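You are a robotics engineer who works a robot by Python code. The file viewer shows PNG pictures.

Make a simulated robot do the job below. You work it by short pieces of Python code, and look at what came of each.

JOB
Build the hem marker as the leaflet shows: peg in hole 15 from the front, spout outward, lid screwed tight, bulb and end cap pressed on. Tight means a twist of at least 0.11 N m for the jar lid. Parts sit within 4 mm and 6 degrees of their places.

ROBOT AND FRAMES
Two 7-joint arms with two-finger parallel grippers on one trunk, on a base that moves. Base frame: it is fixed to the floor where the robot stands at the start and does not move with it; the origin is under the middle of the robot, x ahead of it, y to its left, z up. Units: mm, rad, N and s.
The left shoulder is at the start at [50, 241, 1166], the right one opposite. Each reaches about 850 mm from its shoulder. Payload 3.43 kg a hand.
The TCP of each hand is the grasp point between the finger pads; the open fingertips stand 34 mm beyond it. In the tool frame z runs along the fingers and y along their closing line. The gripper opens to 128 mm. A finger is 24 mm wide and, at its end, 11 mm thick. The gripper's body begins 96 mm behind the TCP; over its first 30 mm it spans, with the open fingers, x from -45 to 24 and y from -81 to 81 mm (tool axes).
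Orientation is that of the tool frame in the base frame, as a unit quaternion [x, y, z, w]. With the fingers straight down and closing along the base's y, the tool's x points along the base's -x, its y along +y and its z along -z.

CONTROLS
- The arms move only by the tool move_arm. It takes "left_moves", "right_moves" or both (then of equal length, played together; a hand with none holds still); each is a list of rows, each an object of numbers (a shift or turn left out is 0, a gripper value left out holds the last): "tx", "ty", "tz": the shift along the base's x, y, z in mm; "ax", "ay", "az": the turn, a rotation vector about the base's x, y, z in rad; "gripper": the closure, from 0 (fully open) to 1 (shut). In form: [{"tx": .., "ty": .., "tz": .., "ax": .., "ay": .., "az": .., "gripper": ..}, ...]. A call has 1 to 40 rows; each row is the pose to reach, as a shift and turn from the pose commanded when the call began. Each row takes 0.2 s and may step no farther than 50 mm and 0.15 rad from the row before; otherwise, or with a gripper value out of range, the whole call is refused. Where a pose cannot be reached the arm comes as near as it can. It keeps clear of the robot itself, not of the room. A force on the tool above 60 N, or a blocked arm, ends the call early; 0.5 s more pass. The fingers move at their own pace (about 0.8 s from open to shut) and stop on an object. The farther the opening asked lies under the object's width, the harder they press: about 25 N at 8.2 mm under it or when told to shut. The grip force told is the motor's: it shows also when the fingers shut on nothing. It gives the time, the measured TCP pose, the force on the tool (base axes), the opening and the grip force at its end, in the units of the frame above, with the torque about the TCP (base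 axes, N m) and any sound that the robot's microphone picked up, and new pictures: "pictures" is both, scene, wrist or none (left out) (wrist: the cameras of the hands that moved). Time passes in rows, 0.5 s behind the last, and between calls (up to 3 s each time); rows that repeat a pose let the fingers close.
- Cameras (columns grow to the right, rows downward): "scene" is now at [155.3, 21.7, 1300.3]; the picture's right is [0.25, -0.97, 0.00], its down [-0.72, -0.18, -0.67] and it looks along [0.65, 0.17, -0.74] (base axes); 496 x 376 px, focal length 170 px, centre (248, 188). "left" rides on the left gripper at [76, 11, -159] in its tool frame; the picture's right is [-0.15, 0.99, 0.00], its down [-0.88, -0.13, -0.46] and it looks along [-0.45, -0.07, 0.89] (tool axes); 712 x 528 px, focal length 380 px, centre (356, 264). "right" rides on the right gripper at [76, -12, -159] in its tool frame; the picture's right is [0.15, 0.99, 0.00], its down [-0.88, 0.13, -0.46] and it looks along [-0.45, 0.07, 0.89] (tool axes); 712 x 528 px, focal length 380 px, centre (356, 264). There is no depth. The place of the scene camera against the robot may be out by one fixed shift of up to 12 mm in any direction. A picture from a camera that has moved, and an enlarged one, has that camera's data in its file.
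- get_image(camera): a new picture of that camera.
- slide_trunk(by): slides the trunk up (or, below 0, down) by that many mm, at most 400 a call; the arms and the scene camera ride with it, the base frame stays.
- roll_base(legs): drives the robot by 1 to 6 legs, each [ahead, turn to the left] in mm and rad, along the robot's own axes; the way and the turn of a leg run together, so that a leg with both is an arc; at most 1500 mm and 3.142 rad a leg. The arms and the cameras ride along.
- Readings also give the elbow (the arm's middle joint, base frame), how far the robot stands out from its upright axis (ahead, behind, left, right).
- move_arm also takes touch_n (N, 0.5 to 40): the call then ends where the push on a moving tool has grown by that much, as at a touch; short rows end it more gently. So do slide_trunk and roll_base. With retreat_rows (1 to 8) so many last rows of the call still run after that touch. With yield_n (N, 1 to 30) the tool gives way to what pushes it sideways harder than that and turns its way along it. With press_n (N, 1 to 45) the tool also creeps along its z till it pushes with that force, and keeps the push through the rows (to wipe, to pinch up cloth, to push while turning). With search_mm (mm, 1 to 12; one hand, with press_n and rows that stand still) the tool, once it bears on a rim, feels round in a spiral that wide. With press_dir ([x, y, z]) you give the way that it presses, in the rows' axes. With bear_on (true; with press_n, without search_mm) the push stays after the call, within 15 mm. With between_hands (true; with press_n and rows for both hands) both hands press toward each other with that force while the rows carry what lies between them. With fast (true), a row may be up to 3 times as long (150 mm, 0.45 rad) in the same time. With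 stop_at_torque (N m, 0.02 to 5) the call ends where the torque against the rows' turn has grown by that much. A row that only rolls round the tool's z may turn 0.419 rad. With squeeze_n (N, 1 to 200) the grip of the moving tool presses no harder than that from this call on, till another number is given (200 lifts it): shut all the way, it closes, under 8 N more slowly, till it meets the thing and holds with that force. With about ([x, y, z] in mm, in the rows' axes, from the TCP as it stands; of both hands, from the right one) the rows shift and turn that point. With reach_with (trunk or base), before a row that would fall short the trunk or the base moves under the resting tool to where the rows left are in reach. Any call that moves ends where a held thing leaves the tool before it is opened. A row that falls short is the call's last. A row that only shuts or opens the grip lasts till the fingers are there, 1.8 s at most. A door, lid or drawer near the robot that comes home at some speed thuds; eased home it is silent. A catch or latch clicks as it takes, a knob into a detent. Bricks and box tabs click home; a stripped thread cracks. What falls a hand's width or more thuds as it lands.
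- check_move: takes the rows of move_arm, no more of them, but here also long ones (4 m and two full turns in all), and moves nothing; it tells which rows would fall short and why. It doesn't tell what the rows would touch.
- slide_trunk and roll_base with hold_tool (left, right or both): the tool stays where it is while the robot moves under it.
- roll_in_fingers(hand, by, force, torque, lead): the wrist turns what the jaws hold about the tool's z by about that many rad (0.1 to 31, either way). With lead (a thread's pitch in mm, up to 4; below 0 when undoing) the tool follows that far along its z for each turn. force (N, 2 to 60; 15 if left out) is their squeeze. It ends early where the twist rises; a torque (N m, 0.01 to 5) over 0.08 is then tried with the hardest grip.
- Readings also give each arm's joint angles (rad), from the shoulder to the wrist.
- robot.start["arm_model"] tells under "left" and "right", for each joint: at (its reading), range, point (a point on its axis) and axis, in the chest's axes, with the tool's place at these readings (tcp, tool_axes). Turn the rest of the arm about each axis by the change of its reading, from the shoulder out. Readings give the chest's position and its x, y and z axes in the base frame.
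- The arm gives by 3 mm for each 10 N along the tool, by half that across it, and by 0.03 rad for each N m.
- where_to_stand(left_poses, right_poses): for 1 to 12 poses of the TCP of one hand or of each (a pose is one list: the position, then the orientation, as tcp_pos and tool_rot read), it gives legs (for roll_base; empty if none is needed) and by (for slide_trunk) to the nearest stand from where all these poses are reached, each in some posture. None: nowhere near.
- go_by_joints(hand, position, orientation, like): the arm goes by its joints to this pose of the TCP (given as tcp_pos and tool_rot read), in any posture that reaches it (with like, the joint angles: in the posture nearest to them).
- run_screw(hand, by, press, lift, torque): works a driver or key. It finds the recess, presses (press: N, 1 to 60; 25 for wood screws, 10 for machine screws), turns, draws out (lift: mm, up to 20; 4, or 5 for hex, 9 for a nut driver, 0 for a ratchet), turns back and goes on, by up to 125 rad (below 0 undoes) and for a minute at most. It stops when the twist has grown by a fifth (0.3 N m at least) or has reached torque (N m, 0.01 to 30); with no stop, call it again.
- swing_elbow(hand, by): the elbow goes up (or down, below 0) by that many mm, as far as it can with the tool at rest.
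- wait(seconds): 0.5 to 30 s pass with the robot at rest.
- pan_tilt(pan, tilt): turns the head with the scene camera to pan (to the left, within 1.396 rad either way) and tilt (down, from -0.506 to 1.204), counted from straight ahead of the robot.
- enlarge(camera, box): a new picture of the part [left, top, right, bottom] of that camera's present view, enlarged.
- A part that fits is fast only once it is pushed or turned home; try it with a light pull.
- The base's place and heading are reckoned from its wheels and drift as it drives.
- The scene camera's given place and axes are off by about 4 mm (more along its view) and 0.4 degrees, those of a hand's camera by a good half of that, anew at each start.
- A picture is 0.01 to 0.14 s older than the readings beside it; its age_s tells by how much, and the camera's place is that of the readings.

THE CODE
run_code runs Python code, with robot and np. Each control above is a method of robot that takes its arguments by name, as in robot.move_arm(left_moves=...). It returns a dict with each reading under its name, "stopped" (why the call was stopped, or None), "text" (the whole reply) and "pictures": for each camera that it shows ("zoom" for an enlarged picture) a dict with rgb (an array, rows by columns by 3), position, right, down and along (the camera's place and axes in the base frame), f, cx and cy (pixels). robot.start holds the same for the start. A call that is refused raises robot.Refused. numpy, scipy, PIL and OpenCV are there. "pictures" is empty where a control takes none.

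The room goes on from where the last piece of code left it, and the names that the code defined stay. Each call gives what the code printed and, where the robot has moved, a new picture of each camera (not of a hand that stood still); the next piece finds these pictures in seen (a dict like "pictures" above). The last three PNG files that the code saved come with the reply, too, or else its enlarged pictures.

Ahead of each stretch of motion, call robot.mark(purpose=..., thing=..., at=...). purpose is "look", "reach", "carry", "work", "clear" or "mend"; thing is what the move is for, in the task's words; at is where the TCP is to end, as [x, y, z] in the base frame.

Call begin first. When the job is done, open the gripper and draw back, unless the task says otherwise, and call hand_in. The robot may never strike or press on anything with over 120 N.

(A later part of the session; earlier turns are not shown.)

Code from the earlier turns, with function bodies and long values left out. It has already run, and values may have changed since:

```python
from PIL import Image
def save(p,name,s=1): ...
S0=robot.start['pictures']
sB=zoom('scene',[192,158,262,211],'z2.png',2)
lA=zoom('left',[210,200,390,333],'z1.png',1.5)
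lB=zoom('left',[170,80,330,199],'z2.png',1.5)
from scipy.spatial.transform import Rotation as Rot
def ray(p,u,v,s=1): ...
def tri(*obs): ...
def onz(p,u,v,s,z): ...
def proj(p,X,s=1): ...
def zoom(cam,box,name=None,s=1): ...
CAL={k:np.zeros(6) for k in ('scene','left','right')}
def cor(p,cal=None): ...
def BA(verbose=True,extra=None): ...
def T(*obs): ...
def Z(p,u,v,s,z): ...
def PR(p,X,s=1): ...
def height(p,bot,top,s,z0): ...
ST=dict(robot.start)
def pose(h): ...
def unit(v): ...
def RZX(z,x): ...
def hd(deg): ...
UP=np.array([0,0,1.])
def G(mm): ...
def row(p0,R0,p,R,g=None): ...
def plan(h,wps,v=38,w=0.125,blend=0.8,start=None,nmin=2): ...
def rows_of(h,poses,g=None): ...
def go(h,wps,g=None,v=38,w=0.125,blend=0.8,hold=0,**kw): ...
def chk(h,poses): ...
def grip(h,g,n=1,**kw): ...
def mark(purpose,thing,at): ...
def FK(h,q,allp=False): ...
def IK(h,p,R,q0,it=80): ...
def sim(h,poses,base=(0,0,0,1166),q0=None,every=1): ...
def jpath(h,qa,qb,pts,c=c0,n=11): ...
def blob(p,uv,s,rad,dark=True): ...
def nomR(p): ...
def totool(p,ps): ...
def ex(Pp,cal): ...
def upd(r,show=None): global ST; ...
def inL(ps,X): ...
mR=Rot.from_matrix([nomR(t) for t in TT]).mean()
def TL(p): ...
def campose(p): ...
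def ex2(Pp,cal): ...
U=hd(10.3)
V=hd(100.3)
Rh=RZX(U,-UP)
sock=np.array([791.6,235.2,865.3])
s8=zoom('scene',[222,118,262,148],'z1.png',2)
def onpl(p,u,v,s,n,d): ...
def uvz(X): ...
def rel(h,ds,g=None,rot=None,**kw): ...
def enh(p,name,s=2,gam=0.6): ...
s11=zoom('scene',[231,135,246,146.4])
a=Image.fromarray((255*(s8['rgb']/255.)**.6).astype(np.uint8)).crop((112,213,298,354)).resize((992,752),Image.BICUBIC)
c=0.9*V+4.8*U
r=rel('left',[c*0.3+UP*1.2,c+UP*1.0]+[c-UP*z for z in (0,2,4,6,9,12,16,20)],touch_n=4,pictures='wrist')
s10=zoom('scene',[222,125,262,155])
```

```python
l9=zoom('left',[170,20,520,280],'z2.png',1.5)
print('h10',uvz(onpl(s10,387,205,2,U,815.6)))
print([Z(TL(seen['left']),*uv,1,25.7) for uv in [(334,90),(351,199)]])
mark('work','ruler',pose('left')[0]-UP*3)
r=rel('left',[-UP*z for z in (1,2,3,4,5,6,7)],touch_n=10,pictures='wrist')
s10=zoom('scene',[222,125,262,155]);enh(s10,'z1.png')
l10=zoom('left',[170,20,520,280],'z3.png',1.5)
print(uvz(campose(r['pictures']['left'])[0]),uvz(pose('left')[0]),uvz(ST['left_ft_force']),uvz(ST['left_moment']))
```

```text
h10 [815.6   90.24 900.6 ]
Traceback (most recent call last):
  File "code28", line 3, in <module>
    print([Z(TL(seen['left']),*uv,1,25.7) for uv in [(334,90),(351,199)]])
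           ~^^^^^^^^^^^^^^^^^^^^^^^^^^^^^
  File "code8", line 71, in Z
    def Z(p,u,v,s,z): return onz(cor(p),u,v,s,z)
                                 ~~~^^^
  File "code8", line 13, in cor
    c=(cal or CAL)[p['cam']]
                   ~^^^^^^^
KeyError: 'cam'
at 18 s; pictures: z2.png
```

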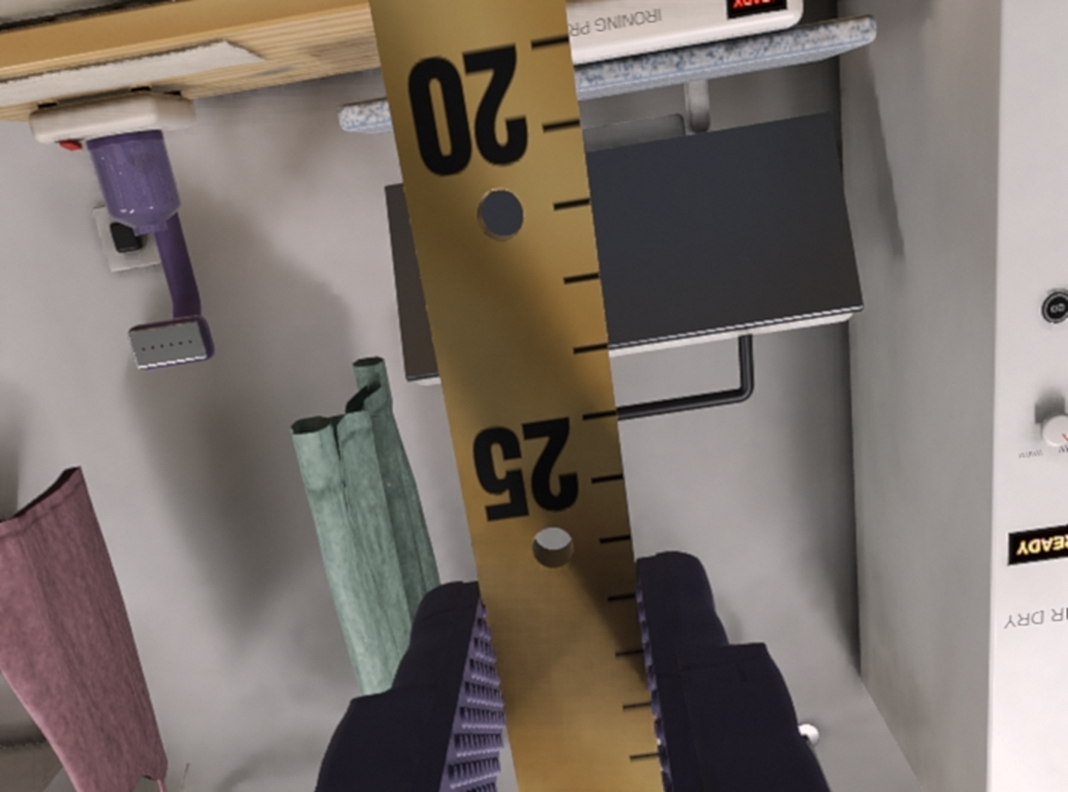

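```python
print([Z(TL(l9),*uv,1.5,25.7) for uv in [(500,214),(553,547)]])
mark('work','ruler',pose('left')[0]-UP*3)
r=rel('left',[-UP*z for z in (1,2,3,4,5,6,7)],touch_n=10,pictures='wrist')
s10=zoom('scene',[222,125,262,155]);enh(s10,'z1.png')
l10=zoom('left',[170,20,520,280],'z3.png',1.5)
print(uvz(campose(r['pictures']['left'])[0]),uvz(pose('left')[0]),uvz(ST['left_ft_force']),uvz(ST['left_moment']))
```

```text
[array([70.65,  0.28, 25.7 ]), array([21.15,  0.49, 25.7 ])]
t 19.6 stopped: None | pos [766.1, 226.6, 1067.2] rot [-0.063, 0.7, 0.064, 0.709] F [0.1, 0.1, 9.1] M [0.07, -0.05, 0.0] open 25.0 grip 25.2 q [1.11, 0.508, -1.159, 1.361, -0.382, -0.937, 1.484]
[ 793.5    87.09 1065.8 ] [ 794.27   85.97 1067.2 ] [0.12 0.08 9.1 ] [ 0.06 -0.06  0.  ]
at 20 s; pictures: scene, z1.png, z3.png
```

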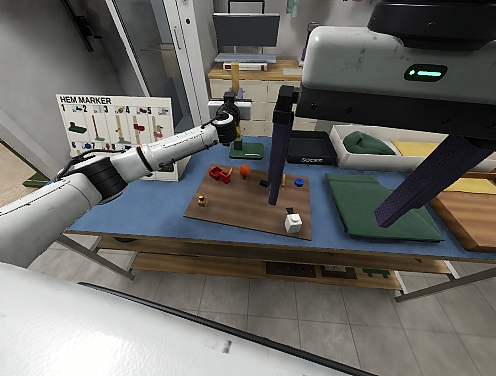

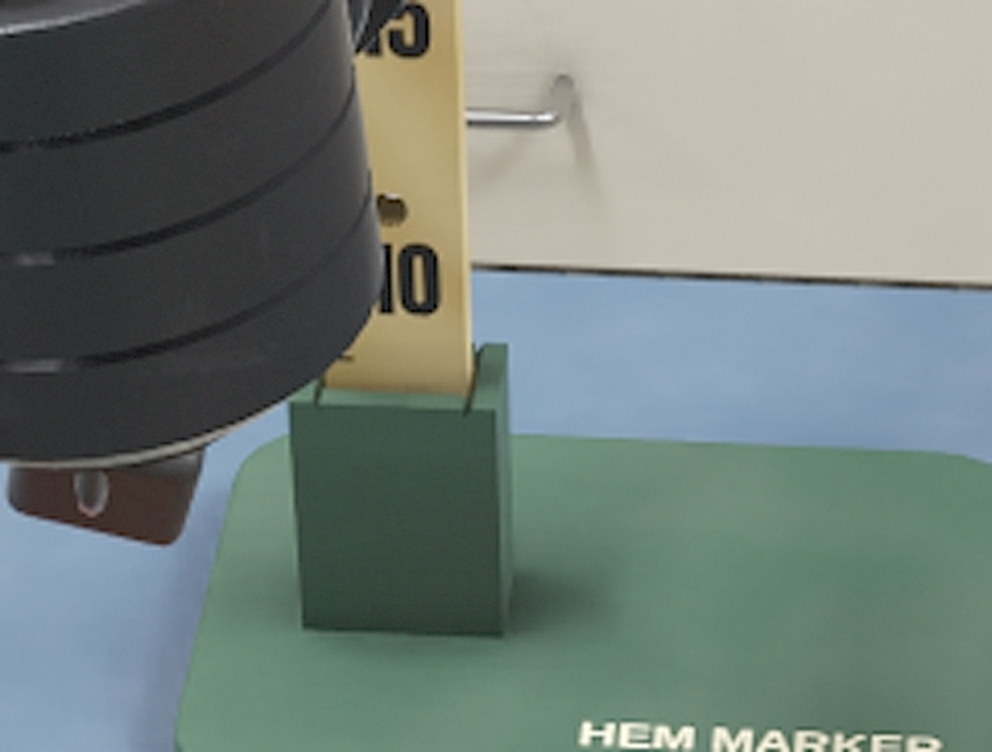

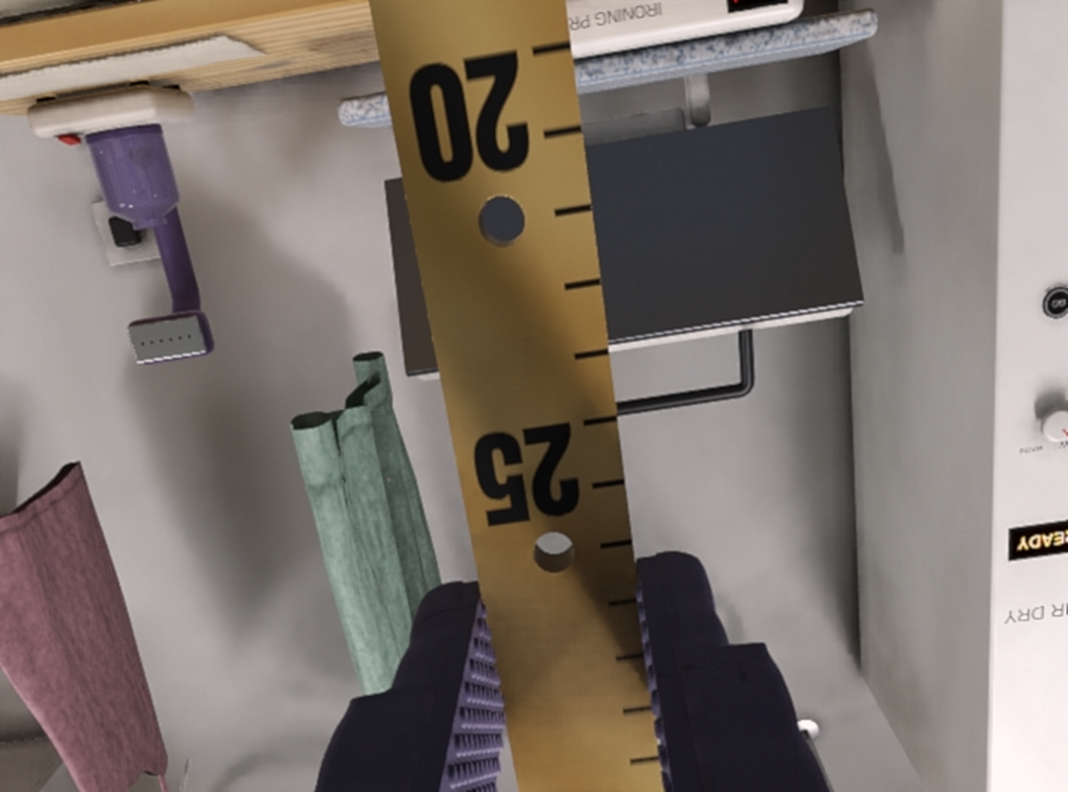

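```python
r=rel('left',[UP*z for z in (4,7,9,10,10,10)],pictures='wrist')
s10=zoom('scene',[222,128,272,166]);enh(s10,'z1.png')
print(uvz(pose('left')[0]),uvz(ST['left_ft_force']),uvz(ST['left_moment']))
```

```text
t 20.9 stopped: None | pos [766.2, 227.9, 1069.2] rot [-0.066, 0.703, 0.063, 0.705] F [-0.4, 0.1, -1.1] M [-0.12, 0.01, -0.02] open 25.0 grip 24.9 q [1.117, 0.513, -1.154, 1.372, -0.36, -0.939, 1.464]
   > left_mean force: [0.59, 0.08, -0.49]
   > right_mean force: [-0.01, -0.08, 0.23]
[ 794.6    87.23 1069.2 ] [-0.38  0.17 -1.1 ] [-0.12  0.03 -0.02]
at 21 s; pictures: scene, left, z1.png
```

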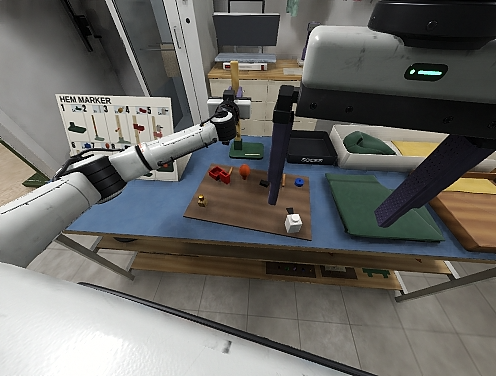

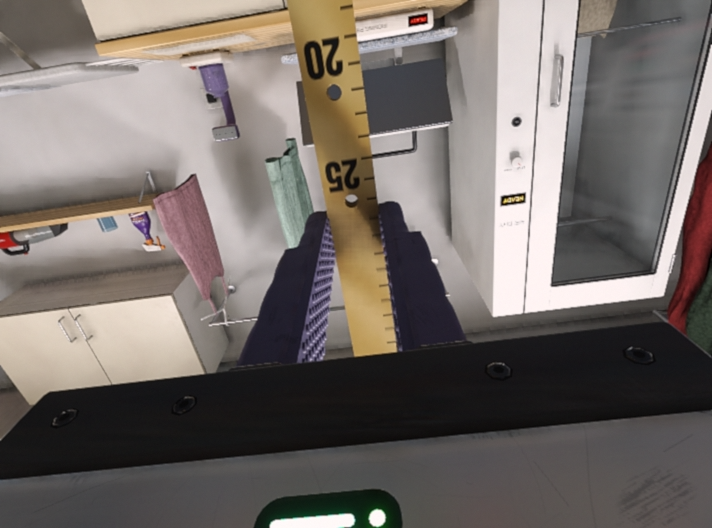

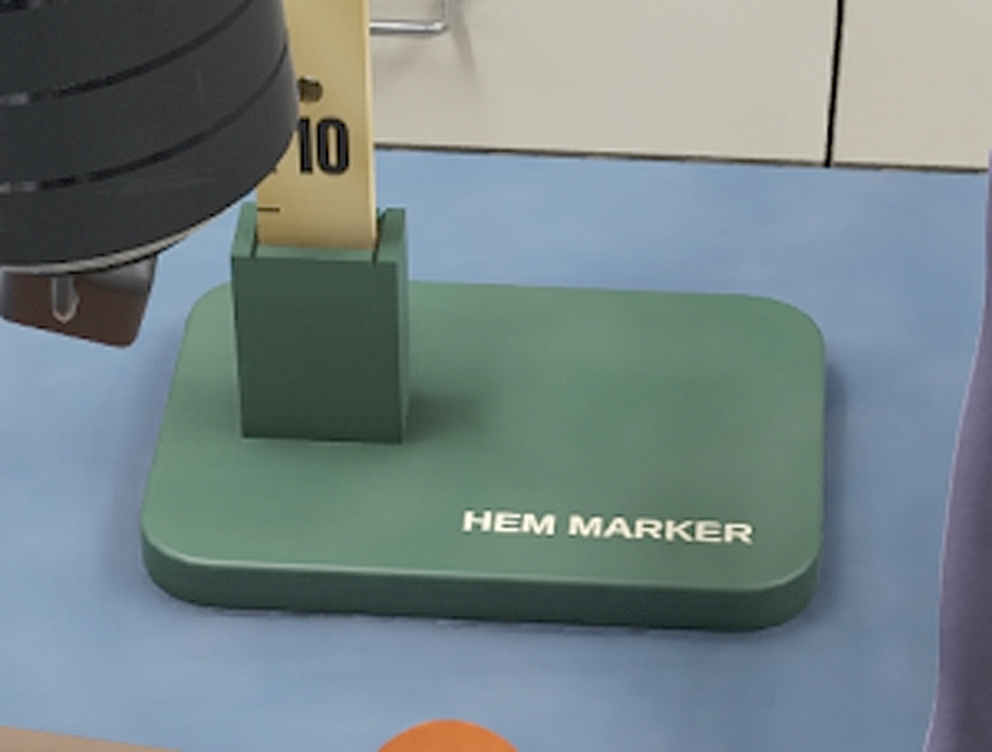

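```python
def ruler_x(uvs=None):
    p=robot.get_image(camera='left')['pictures']['left'];p['cam']='left';return p
mark('work','ruler',pose('left')[0]-UP*3)
r=rel('left',[UP*z for z in (10,28,44,51)],pictures='wrist')
s10=zoom('scene',[222,125,262,155]);enh(s10,'z1.png')
print(uvz(pose('left')[0]))
r=rel('left',[-UP*z for z in (2,4,6,9,12,16,20,25)],touch_n=4,pictures='wrist')
s10=zoom('scene',[222,125,262,155]);enh(s10,'z2.png')
print(uvz(pose('left')[0]),uvz(ST['left_ft_force']),uvz(ST['left_moment']))
```

```text
t 22.1 stopped: None | pos [766.1, 228.1, 1122.6] rot [-0.065, 0.705, 0.064, 0.704] F [-0.1, -0.1, -0.7] M [0.02, -0.03, -0.02] open 25.0 grip 25.0 q [1.204, 0.525, -1.136, 1.415, -0.23, -0.981, 1.353]
[ 794.54   87.44 1122.6 ]
t 24.1 stopped: None | pos [766.1, 225.7, 1097.1] rot [-0.065, 0.704, 0.064, 0.704] F [0.7, 0.2, -0.1] M [0.02, 0.02, 0.03] open 25.0 grip 25.1 q [1.154, 0.518, -1.136, 1.396, -0.297, -0.96, 1.401]
[ 794.11   85.08 1097.1 ] [ 0.72  0.07 -0.1 ] [0.02 0.02 0.03]
at 24 s; pictures: scene, left, z1.png, z2.png
```

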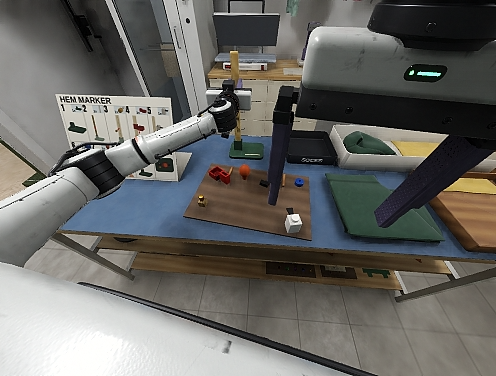

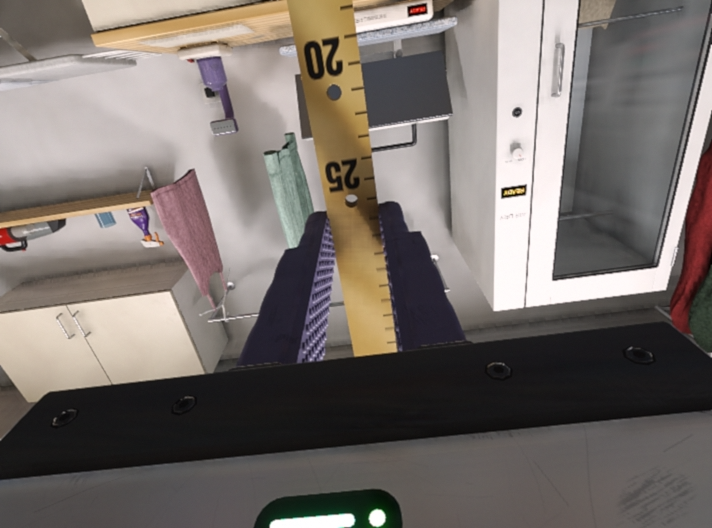

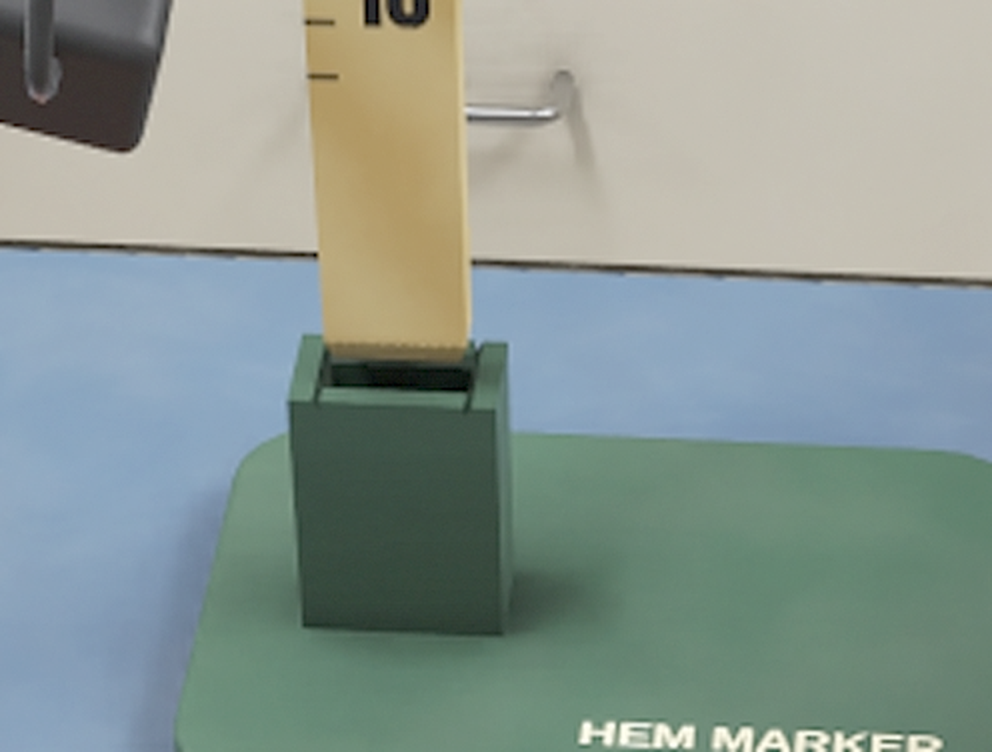

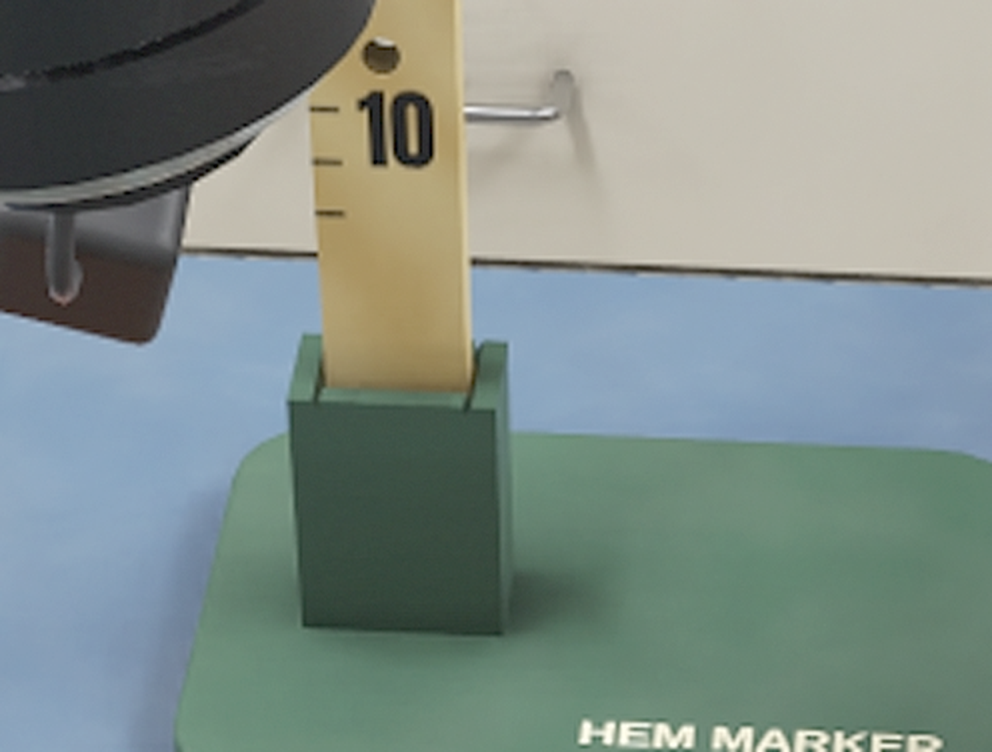

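```python
r=rel('left',[-UP*z for z in (5,10,15,20,25,28,31,34,37,40,42,44,44)],touch_n=20,pictures='wrist')
s10=zoom('scene',[222,125,262,155]);enh(s10,'z1.png')
l10=zoom('left',[170,20,520,280],'z3.png',1.5)
print(uvz(pose('left')[0]),uvz(ST['left_ft_force']),uvz(ST['left_moment']))
```

```text
t 26.9 stopped: None | pos [766.5, 227.0, 1067.0] rot [-0.063, 0.694, 0.065, 0.714] F [-0.6, 0.7, 15.7] M [0.11, -0.29, 0.0] open 25.0 grip 24.5 q [1.101, 0.508, -1.161, 1.356, -0.415, -0.93, 1.508]
[ 794.74   86.29 1067.  ] [-0.47  0.8  15.7 ] [ 0.06 -0.3   0.  ]
at 27 s; pictures: scene, left, z1.png, z3.png
```

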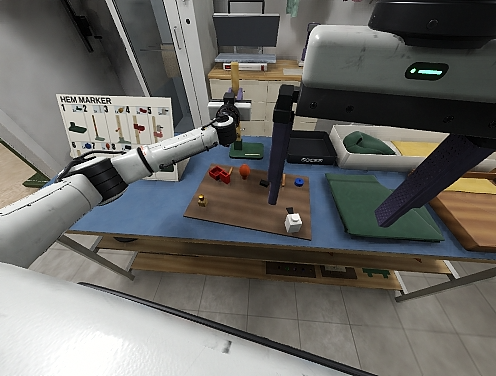

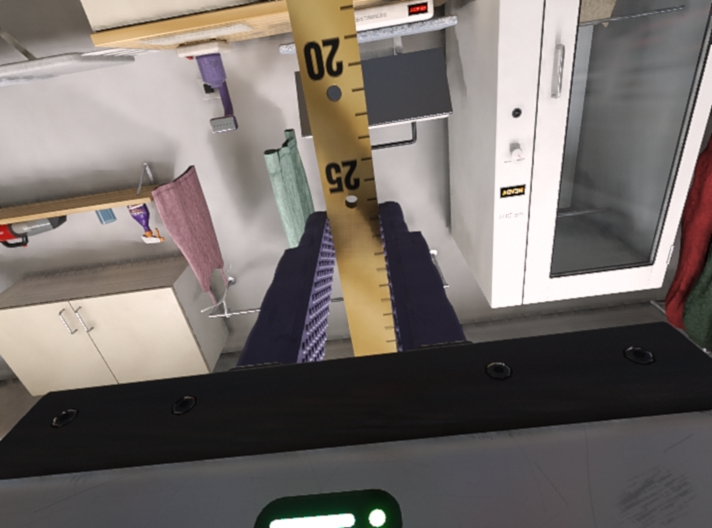

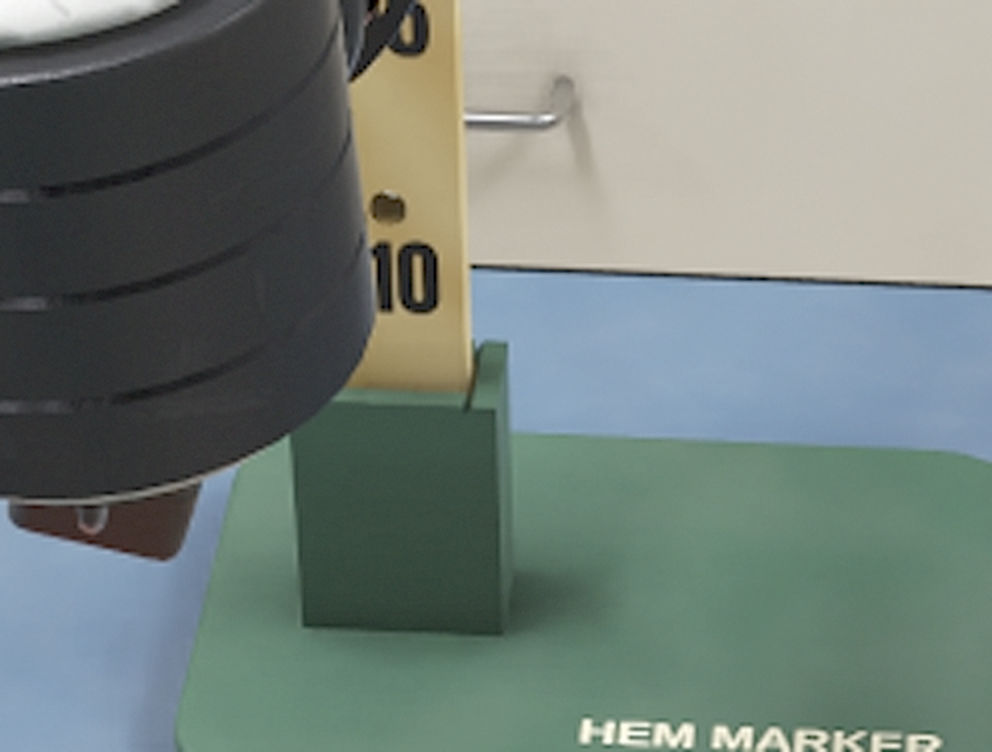

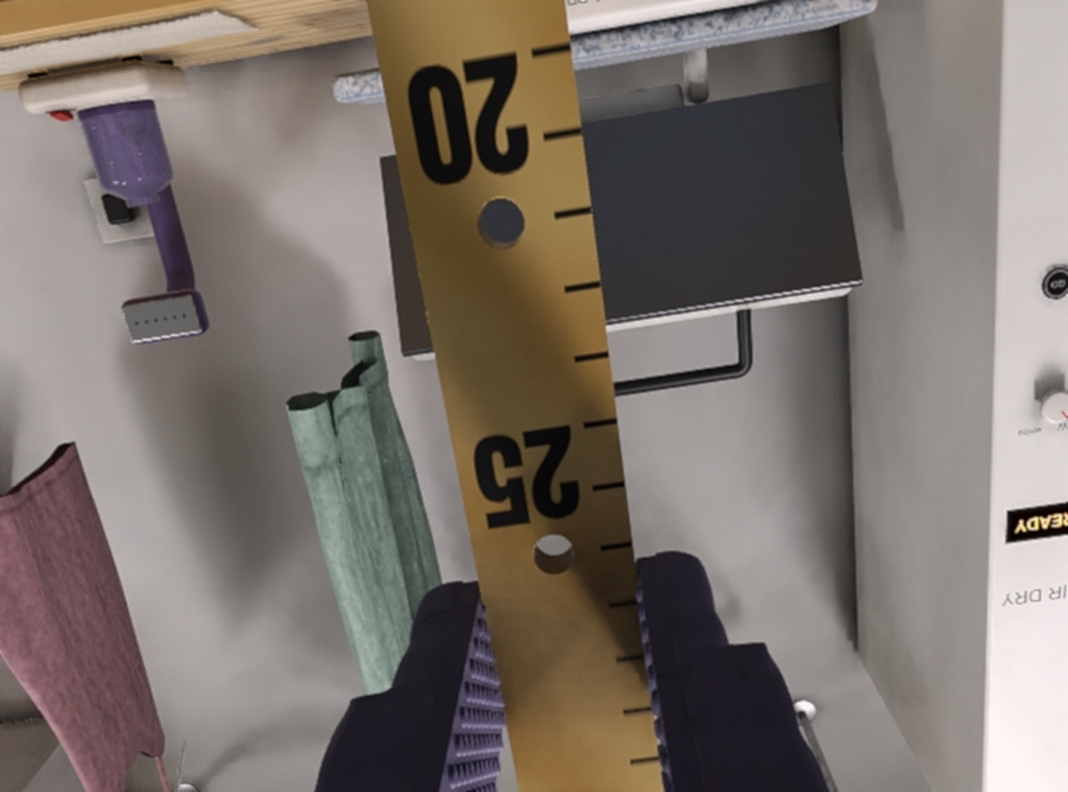

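```python
r=rel('left',[UP*z for z in (6,12,15,17,17,17,17,17)],pictures='wrist')
s10=zoom('scene',[222,125,262,155]);enh(s10,'z1.png')
print(uvz(pose('left')[0]),uvz(ST['left_mean force']),uvz(ST['left_moment']))
```

```text
t 28.6 stopped: None | pos [767.4, 227.2, 1069.1] rot [-0.063, 0.704, 0.063, 0.704] F [2.2, -0.4, -0.7] M [0.04, -0.13, -0.01] open 25.0 grip 24.7 q [1.119, 0.511, -1.152, 1.37, -0.354, -0.941, 1.459]
   > left_mean force: [0.68, 0.16, -0.72]
   > right_mean force: [0.12, -0.13, -0.08]
[ 795.66   86.33 1069.1 ] [ 0.7   0.04 -0.72] [ 0.02 -0.14 -0.01]
at 29 s; pictures: scene, left, z1.png
```

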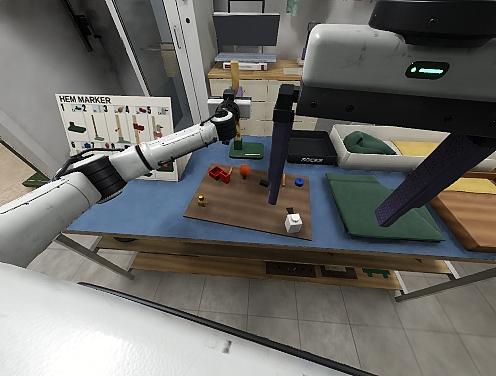

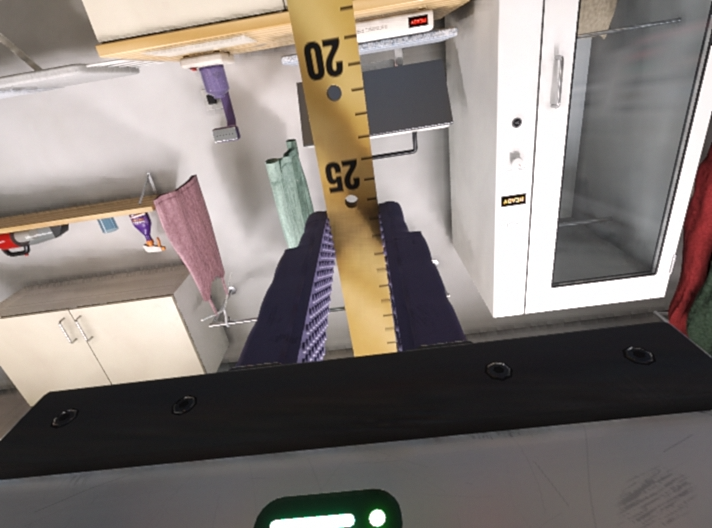

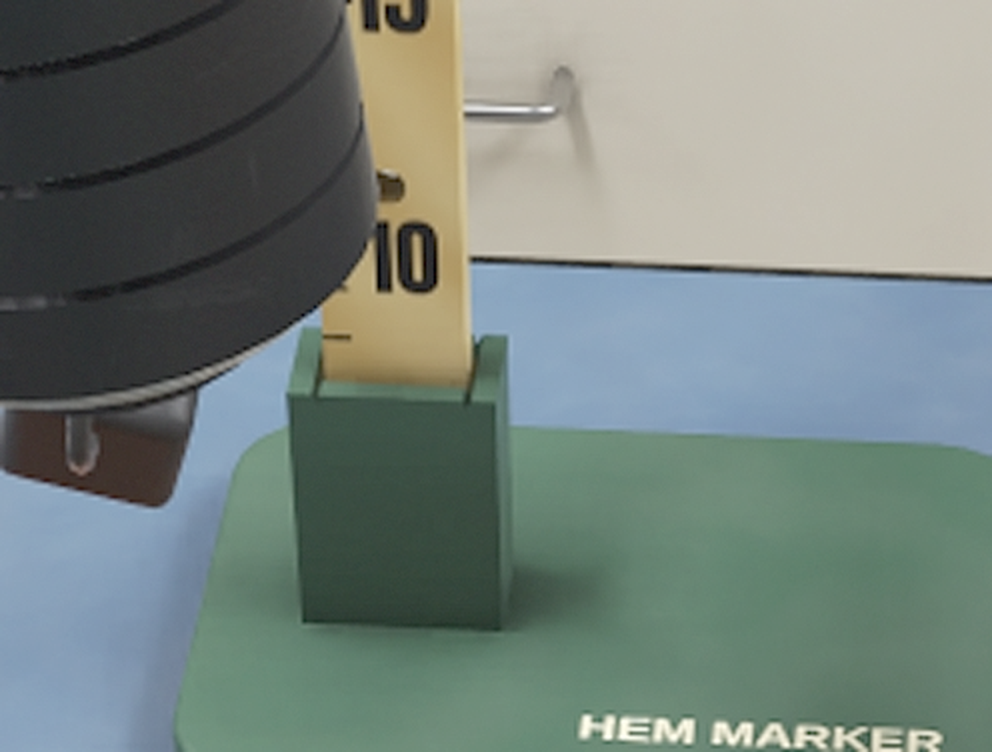

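```python
p0,R0=pose('left')
mark('clear','ruler',p0-UP*3-U*70)
r=rel('left',[-UP*2,-UP*3.5,-UP*3.5,-UP*3.5,-UP*3.5],g=[1,1,G(40),G(40),G(40)],pictures='wrist')
l11=zoom('left',[170,20,520,280],'z1.png',1.5);ps11=pose('left')
peg=np.array([454.2,263.5,852.])
Rp=RZX(-UP,U);Rph=RZX(U,UP)
def pitchroll(pitch,roll):
    z=U*np.cos(np.radians(pitch))-UP*np.sin(np.radians(pitch))
    x0=-UP*np.cos(np.radians(pitch))-U*np.sin(np.radians(pitch))
    return RZX(z,x0)*Rot.from_euler('z',roll,degrees=True)
print(pitchroll(90,90).apply([1,0,0]),(pitchroll(90,180)*Rp.inv()).magnitude())
p0,R0=pose('left')
pre=peg+UP*(23+35)
w1=p0-U*65
W=[(w1,Rh)]+[(w1+(pre-w1)*f+UP*50*np.sin(np.pi*f),pitchroll(90*f,180*f)) for f in (.25,.5,.75,1)]
pA=plan('left',W,w=0.135);print(len(pA))
q=sim('left',pA,every=4)
hole=sock*[1,1,0]-U*5+UP*950.6
pB=plan('left',[(pre+UP*30,Rp),(hole-U*(67+30),Rph),(hole-U*45,Rph)],start=(pre-UP*35,Rp))
q=sim('left',pB,q0=q,every=3)
chk('left',pA[1::2]+[(pre-UP*35,Rp)]+pB)
```

```text
t 30.3 stopped: None | pos [767.5, 227.2, 1065.0] rot [-0.064, 0.705, 0.063, 0.704] F [0.1, 0.4, -0.3] M [-0.01, 0.03, -0.02] open 40.2 grip 0.1 q [1.11, 0.51, -1.152, 1.368, -0.365, -0.939, 1.466]
   > left_mean force: [0.38, -0.13, 0.21]
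   > right_mean force: [-0.15, -0.43, -0.45]
[-0.18  0.98 -0.  ] 1.267886079296281e-16
29
0 [ 1.08  0.54 -1.14  1.47 -0.36 -0.99  1.44] 0.0 0.0 elbow [ 295.92  385.78 1043.03]
4 [ 1.1   0.72 -1.17  1.83 -0.07 -1.2   0.99] 0.0 0.0 elbow [ 273.15  430.57 1061.93]
8 [ 1.29  0.79 -1.27  1.94  0.32 -1.36  0.48] 0.0 0.0 elbow [ 273.48  448.98 1107.93]
12 [ 1.49  0.88 -1.4   1.99  0.7  -1.39 -0.01] 0.0 0.0 elbow [ 262.64  467.23 1152.66]
16 [ 1.65  0.92 -1.54  1.98  1.02 -1.4  -0.52] 0.0 0.0 elbow [ 252.6   476.02 1183.17]
20 [ 1.7   0.94 -1.61  1.94  1.27 -1.43 -1.07] 0.0 0.0 elbow [ 247.61  479.5  1191.34]
24 [ 1.66  0.97 -1.64  1.89  1.46 -1.43 -1.65] 0.0 0.0 elbow [ 241.27  485.46 1181.19]
28 [ 1.61  0.94 -1.68  1.82  1.57 -1.49 -2.08] 0.0 0.0 elbow [ 247.69  480.73 1170.85]
0 [ 1.57  0.94 -1.68  1.82  1.54 -1.46 -2.08] 0.0 0.0 elbow [ 248.32  480.25 1163.87]
3 [ 1.67  0.94 -1.67  1.91  1.41 -1.43 -1.99] 0.0 0.0 elbow [ 246.98  480.76 1182.97]
6 [ 1.57  0.92 -1.66  1.99  0.95 -1.33 -1.79] 0.0 0.0 elbow [ 253.88  475.53 1163.59]
9 [ 1.37  0.85 -1.62  1.97  0.39 -1.29 -1.61] 0.0 0.0 elbow [ 265.31  460.64 1121.59]
12 [ 1.14  0.72 -1.54  1.76 -0.19 -1.22 -1.46] 0.0 0.0 elbow [ 273.4   431.26 1063.73]
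15 [ 1.04  0.55 -1.43  1.37 -0.55 -1.03 -1.31] 0.0 0.0 elbow [ 288.22  385.22 1028.13]
16 [ 1.03  0.51 -1.4   1.29 -0.58 -0.98 -1.3 ] 0.0 0.0 elbow [ 291.76  376.64 1025.62]
left hand would fall short: row 15, 16, 17, 18, 19, 20, 21, 22, 23 (row 15: the arm would meet the robot's body; short by 8.0 mm and 1.344 rad; another posture of the arm reaches the last pose; with reach_with the robot looks for a place from which the rows are in reach)
at 30 s; pictures: scene, left, z1.png
```

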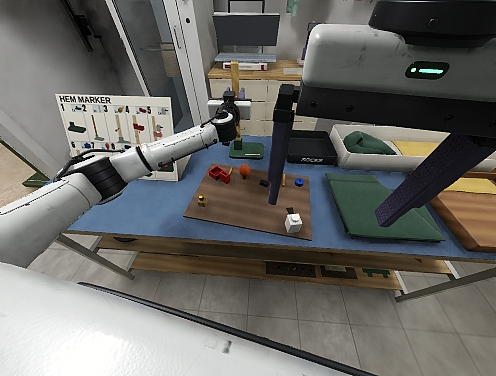

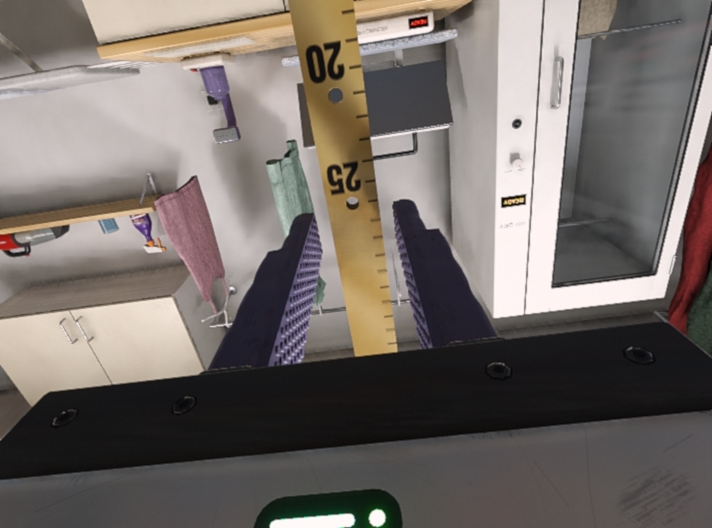

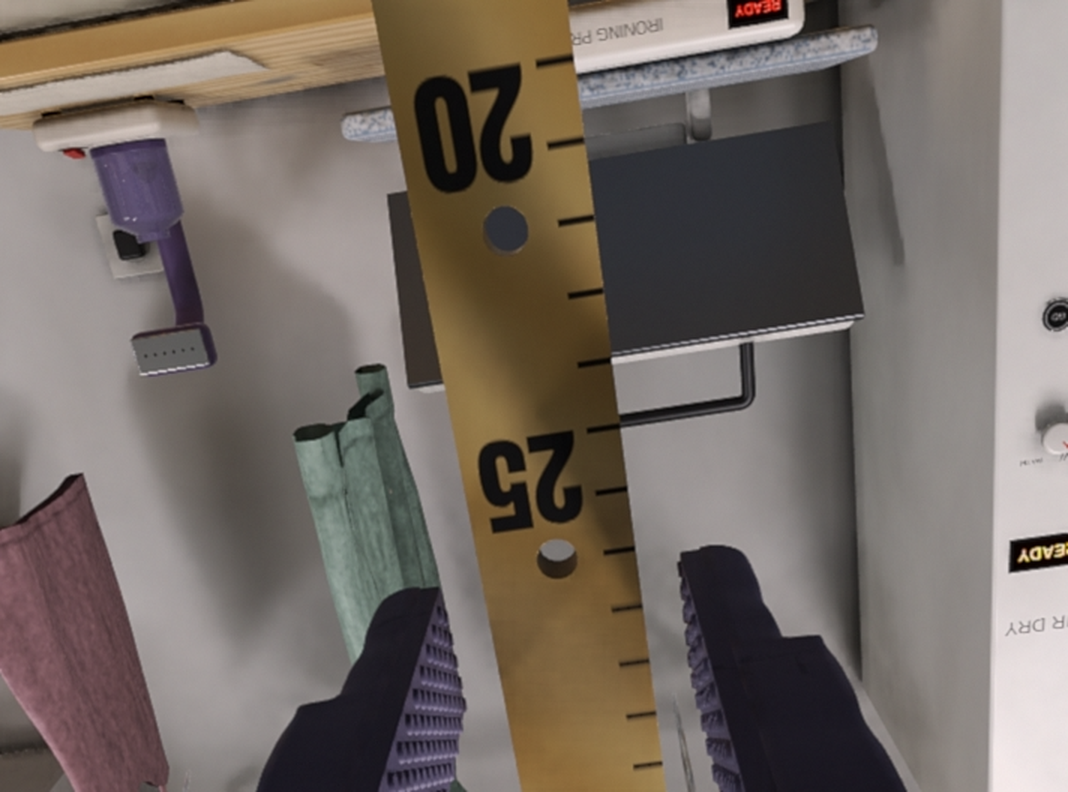

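```python
def rows_of(h,poses,g=None):
    p0,R0=pose(h);out=[];prev=np.zeros(3)
    for i,(p,R) in enumerate(poses):
        o=row(p0,R0,p,R,g[i] if np.ndim(g) else g);a=np.array([o['ax'],o['ay'],o['az']]);n=np.linalg.norm(a)
        if n>1e-6:
            b=a-2*np.pi*a/n
            if np.linalg.norm(b-prev)<np.linalg.norm(a-prev): a=b
        prev=a;o.update(ax=float(a[0]),ay=float(a[1]),az=float(a[2]));out.append(o)
    return out
r=chk('left',pA[1::2]+[(pre-UP*35,Rp)]+pB)
if 'every row' in r['text']:
    mark('reach','peg',pre-UP*35)
    r=go('left',W,w=0.135,g=G(36),pictures='wrist')
    print(pre,campose(r['pictures']['left'])[0])
    l12=zoom('left',[270,130,430,249],'z1.png',1.5)
    s12=zoom('scene',[170,30,310,170],'z2.png',2)
```

```text
every row is in reach
t 36.6 stopped: None | pos [451.7, 263.5, 910.2] rot [0.996, 0.09, -0.001, 0.0] F [0.4, -0.4, -0.4] M [-0.02, 0.0, -0.03] open 36.2 grip 0.1 q [1.529, 0.953, -1.581, 1.829, 1.539, -1.532, -2.084]
[454.2 263.5 910. ] [451.71 263.81 909.23]
at 37 s; pictures: scene, left, z1.png, z2.png
```

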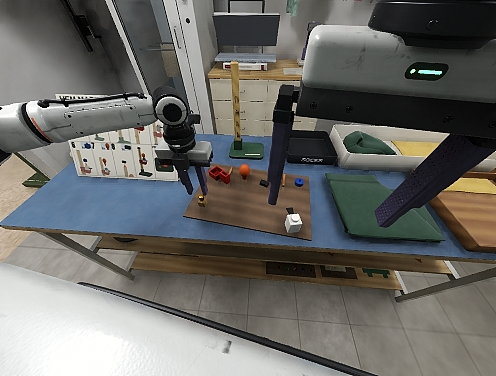

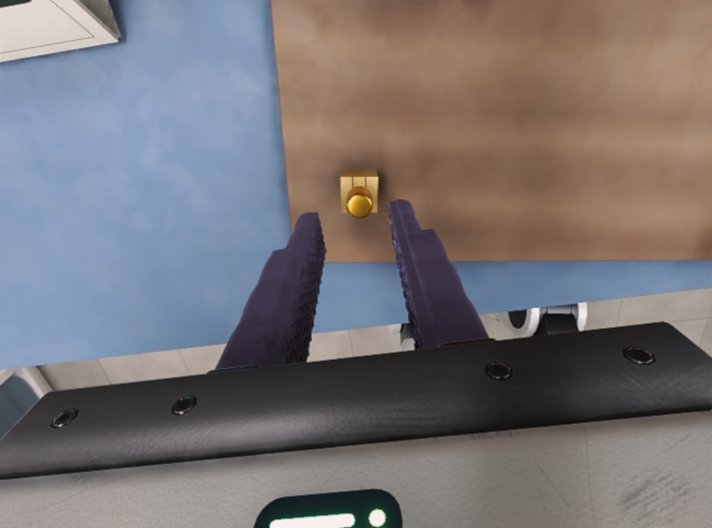

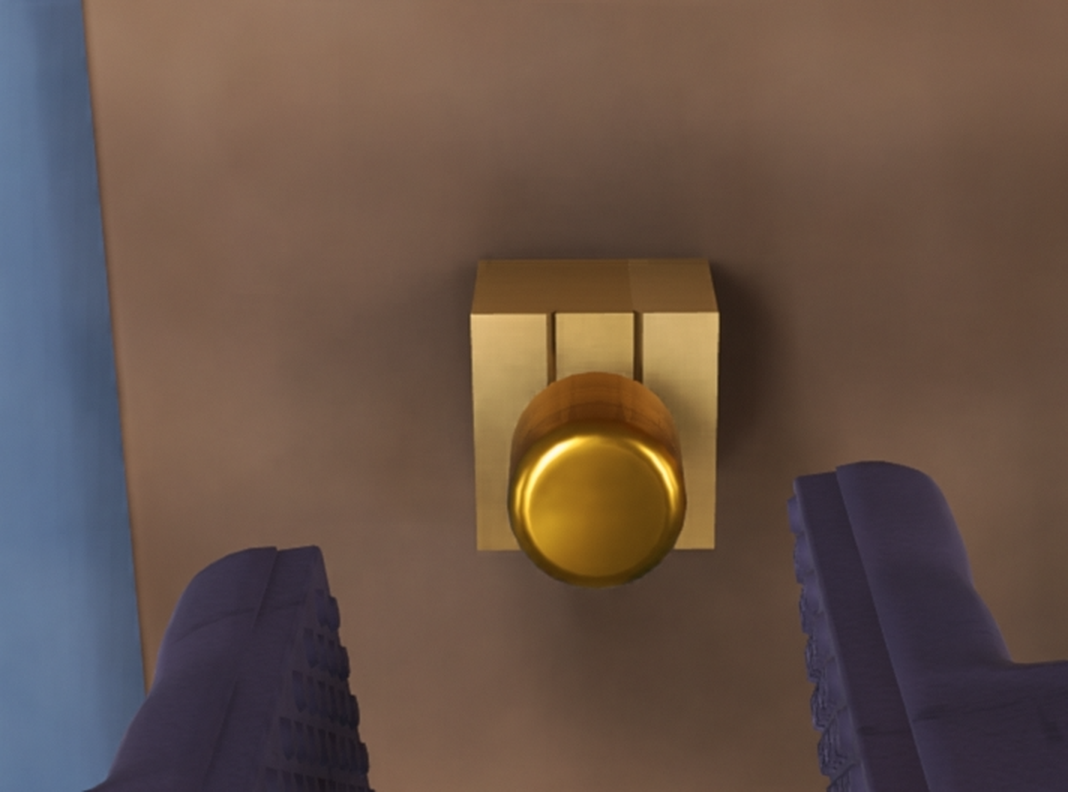

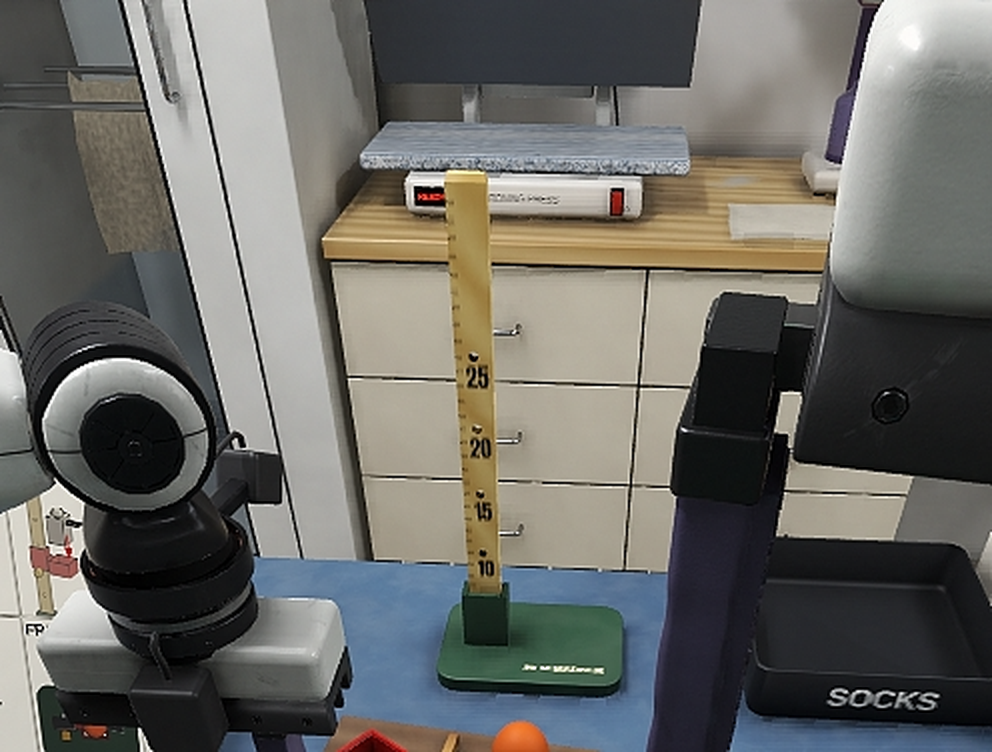

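```python
X=T((l12,597,508,1.5),(lB,790,277,1.5),(sB,127,543,2));print(X)
print(T((l12,597,508,1.5),(lB,790,277,1.5)))
print(T((l12,719,313,1.5),(lB,759,363,1.5),(sB,208,571,2)))
for z in (56,58,60): print(Z(TL(l12),597,508,1.5,z), np.linalg.norm(Z(TL(l12),508,505,1.5,z+2)-Z(TL(l12),686,505,1.5,z+2)))
print([Z(TL(l12),*uv,1.5,80) for uv in [(471,314),(719,313),(715,549),(478,551)]])
print(Z(TL(l12),317,546,1.5,33.5),Z(TL(l12),797,477,1.5,33.5))
```

```text
(array([455.68, 263.27, 848.35]), [2.04, 1.56, 1.44])
(array([454.87, 261.86, 840.64]), [0.22, 0.22])
(array([468.1 , 252.27, 826.48]), [2.14, 1.45, 1.46])
[ 7.28  2.81 56.  ] 15.625366442364376
[ 6.62  2.73 58.  ] 15.771693183043698
[ 5.97  2.65 60.  ] 15.918019923723016
[array([19.82, -7.19, 80.  ]), array([16.62, 15.78, 80.  ]), array([-6.31, 12.68, 80.  ]), array([ -3.23, -10.25,  80.  ])]
[ 14.66 -18.43  33.5 ] [14.89 19.35 33.5 ]
at 37 s; pictures: none, as the robot has not moved
```

```python
Y=np.array([0,1.,0])
old=CAL['left'].copy()
for cal in (old,np.zeros(6),np.array([0.29,-0.3,1.07,*np.radians([0.13,-0.08,-0.05])])):
    CAL['left']=cal
    print([onpl(TL(lA),*uv,1.5,Y,-64.5) for uv in [(137,145),(209,375)]],[Z(TL(lA),*uv,1.5,34) for uv in [(137,145),(209,375)]])
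    print([Z(TL(S0['left']),*uv,1,34) for uv in [(479,189),(479,225)]],Z(TL(l12),317,546,1.5,34),Z(TL(l12),797,477,1.5,34))
CAL['left']=old
l13=zoom('left',[200,180,500,402],'z1.png',1.5)
s13=zoom('scene',[168,165,228,211],'z2.png',2)
```

```text
[array([ 13.87, -64.5 ,  34.98]), array([ -9.64, -64.5 ,  35.23])] [array([ 14.19, -64.11,  34.  ]), array([ -9.09, -64.01,  34.  ])]
[array([14.9 , 65.02, 34.  ]), array([-4.77, 65.05, 34.  ])] [ 14.5  -18.51  34.  ] [14.73 19.38 34.  ]
[array([ 13.56, -64.5 ,  31.38]), array([ -9.81, -64.5 ,  31.31])] [array([ 12.7 , -65.54,  34.  ]), array([-11.03, -65.57,  34.  ])]
[array([12.84, 65.88, 34.  ]), array([-7.23, 65.86, 34.  ])] [ 12.81 -19.18  34.  ] [12.87 19.38 34.  ]
[array([ 13.75, -64.5 ,  32.57]), array([ -9.63, -64.5 ,  32.57])] [array([ 13.28, -65.07,  34.  ]), array([-10.27, -65.07,  34.  ])]
[array([13.5 , 65.52, 34.  ]), array([-6.42, 65.49, 34.  ])] [ 13.42 -18.97  34.  ] [13.5  19.35 34.  ]
at 37 s; pictures: z1.png, z2.png
```

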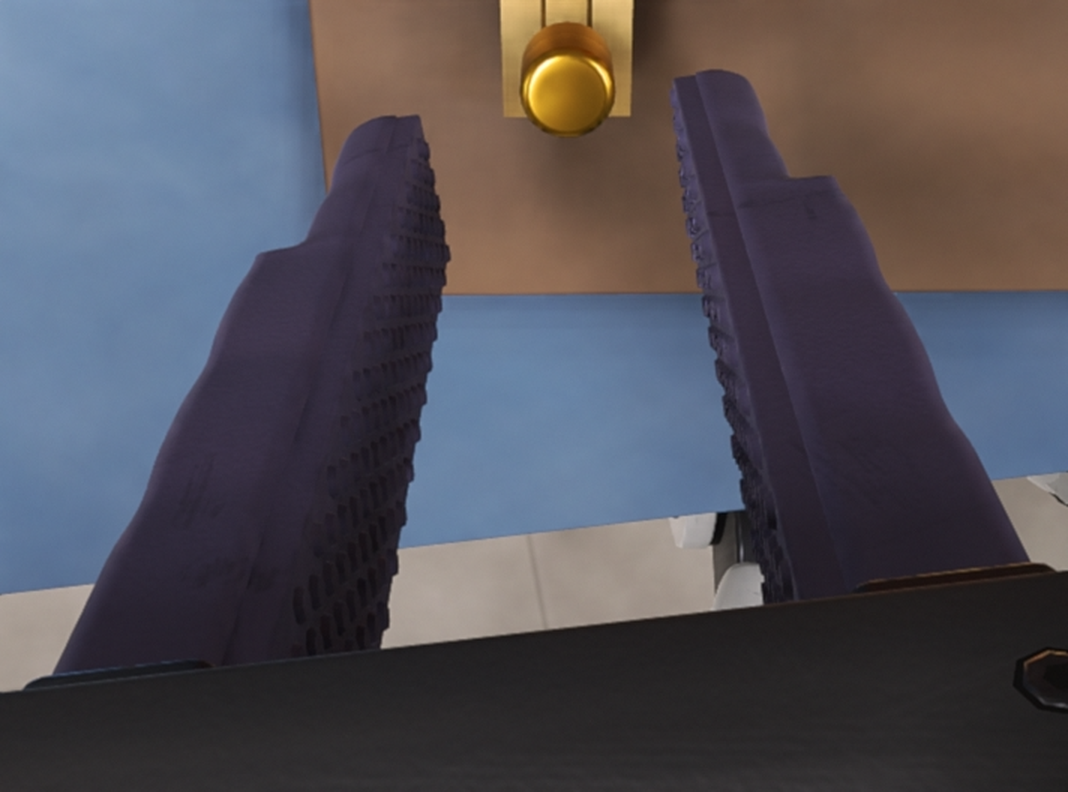

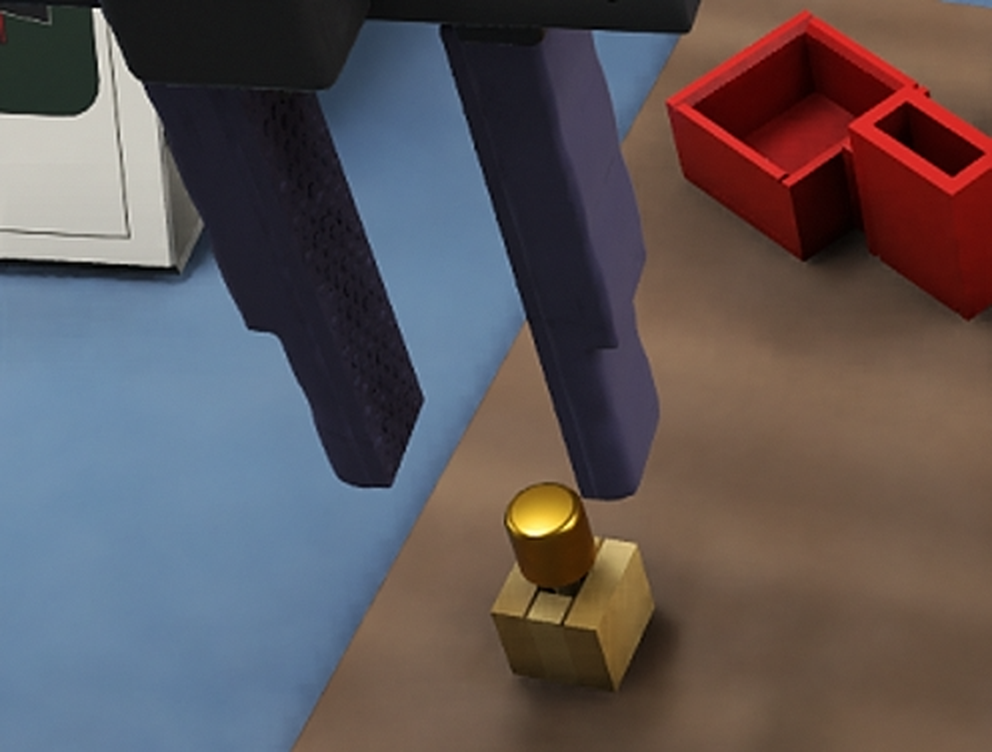

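```python
CAL['left']=old.copy();CAL['left'][:3]+=mR.inv().apply([-2.3,-0.45,-0.4])
t=Z(TL(l12),597,508,1.5,58.7);print(t)
p0,R0=pose('left');d=R0.apply(t-[0,0,22.5])
mark('reach','peg',p0+d)
r=rel('left',[d*[.7,.7,.25],d*[1,1,.6],d*[1,1,.88],d,d],pictures='wrist')
l14=zoom('left',[280,170,440,289],'z1.png',1.5)
```

```text
[ 3.97  2.24 58.7 ]
t 37.9 stopped: None | pos [457.7, 262.4, 875.7] rot [0.996, 0.091, -0.001, 0.0] F [0.8, -0.4, 0.0] M [0.01, 0.01, -0.01] open 36.2 grip 0.1 q [1.464, 0.929, -1.604, 1.794, 1.484, -1.47, -2.087]
at 38 s; pictures: scene, left, z1.png
```

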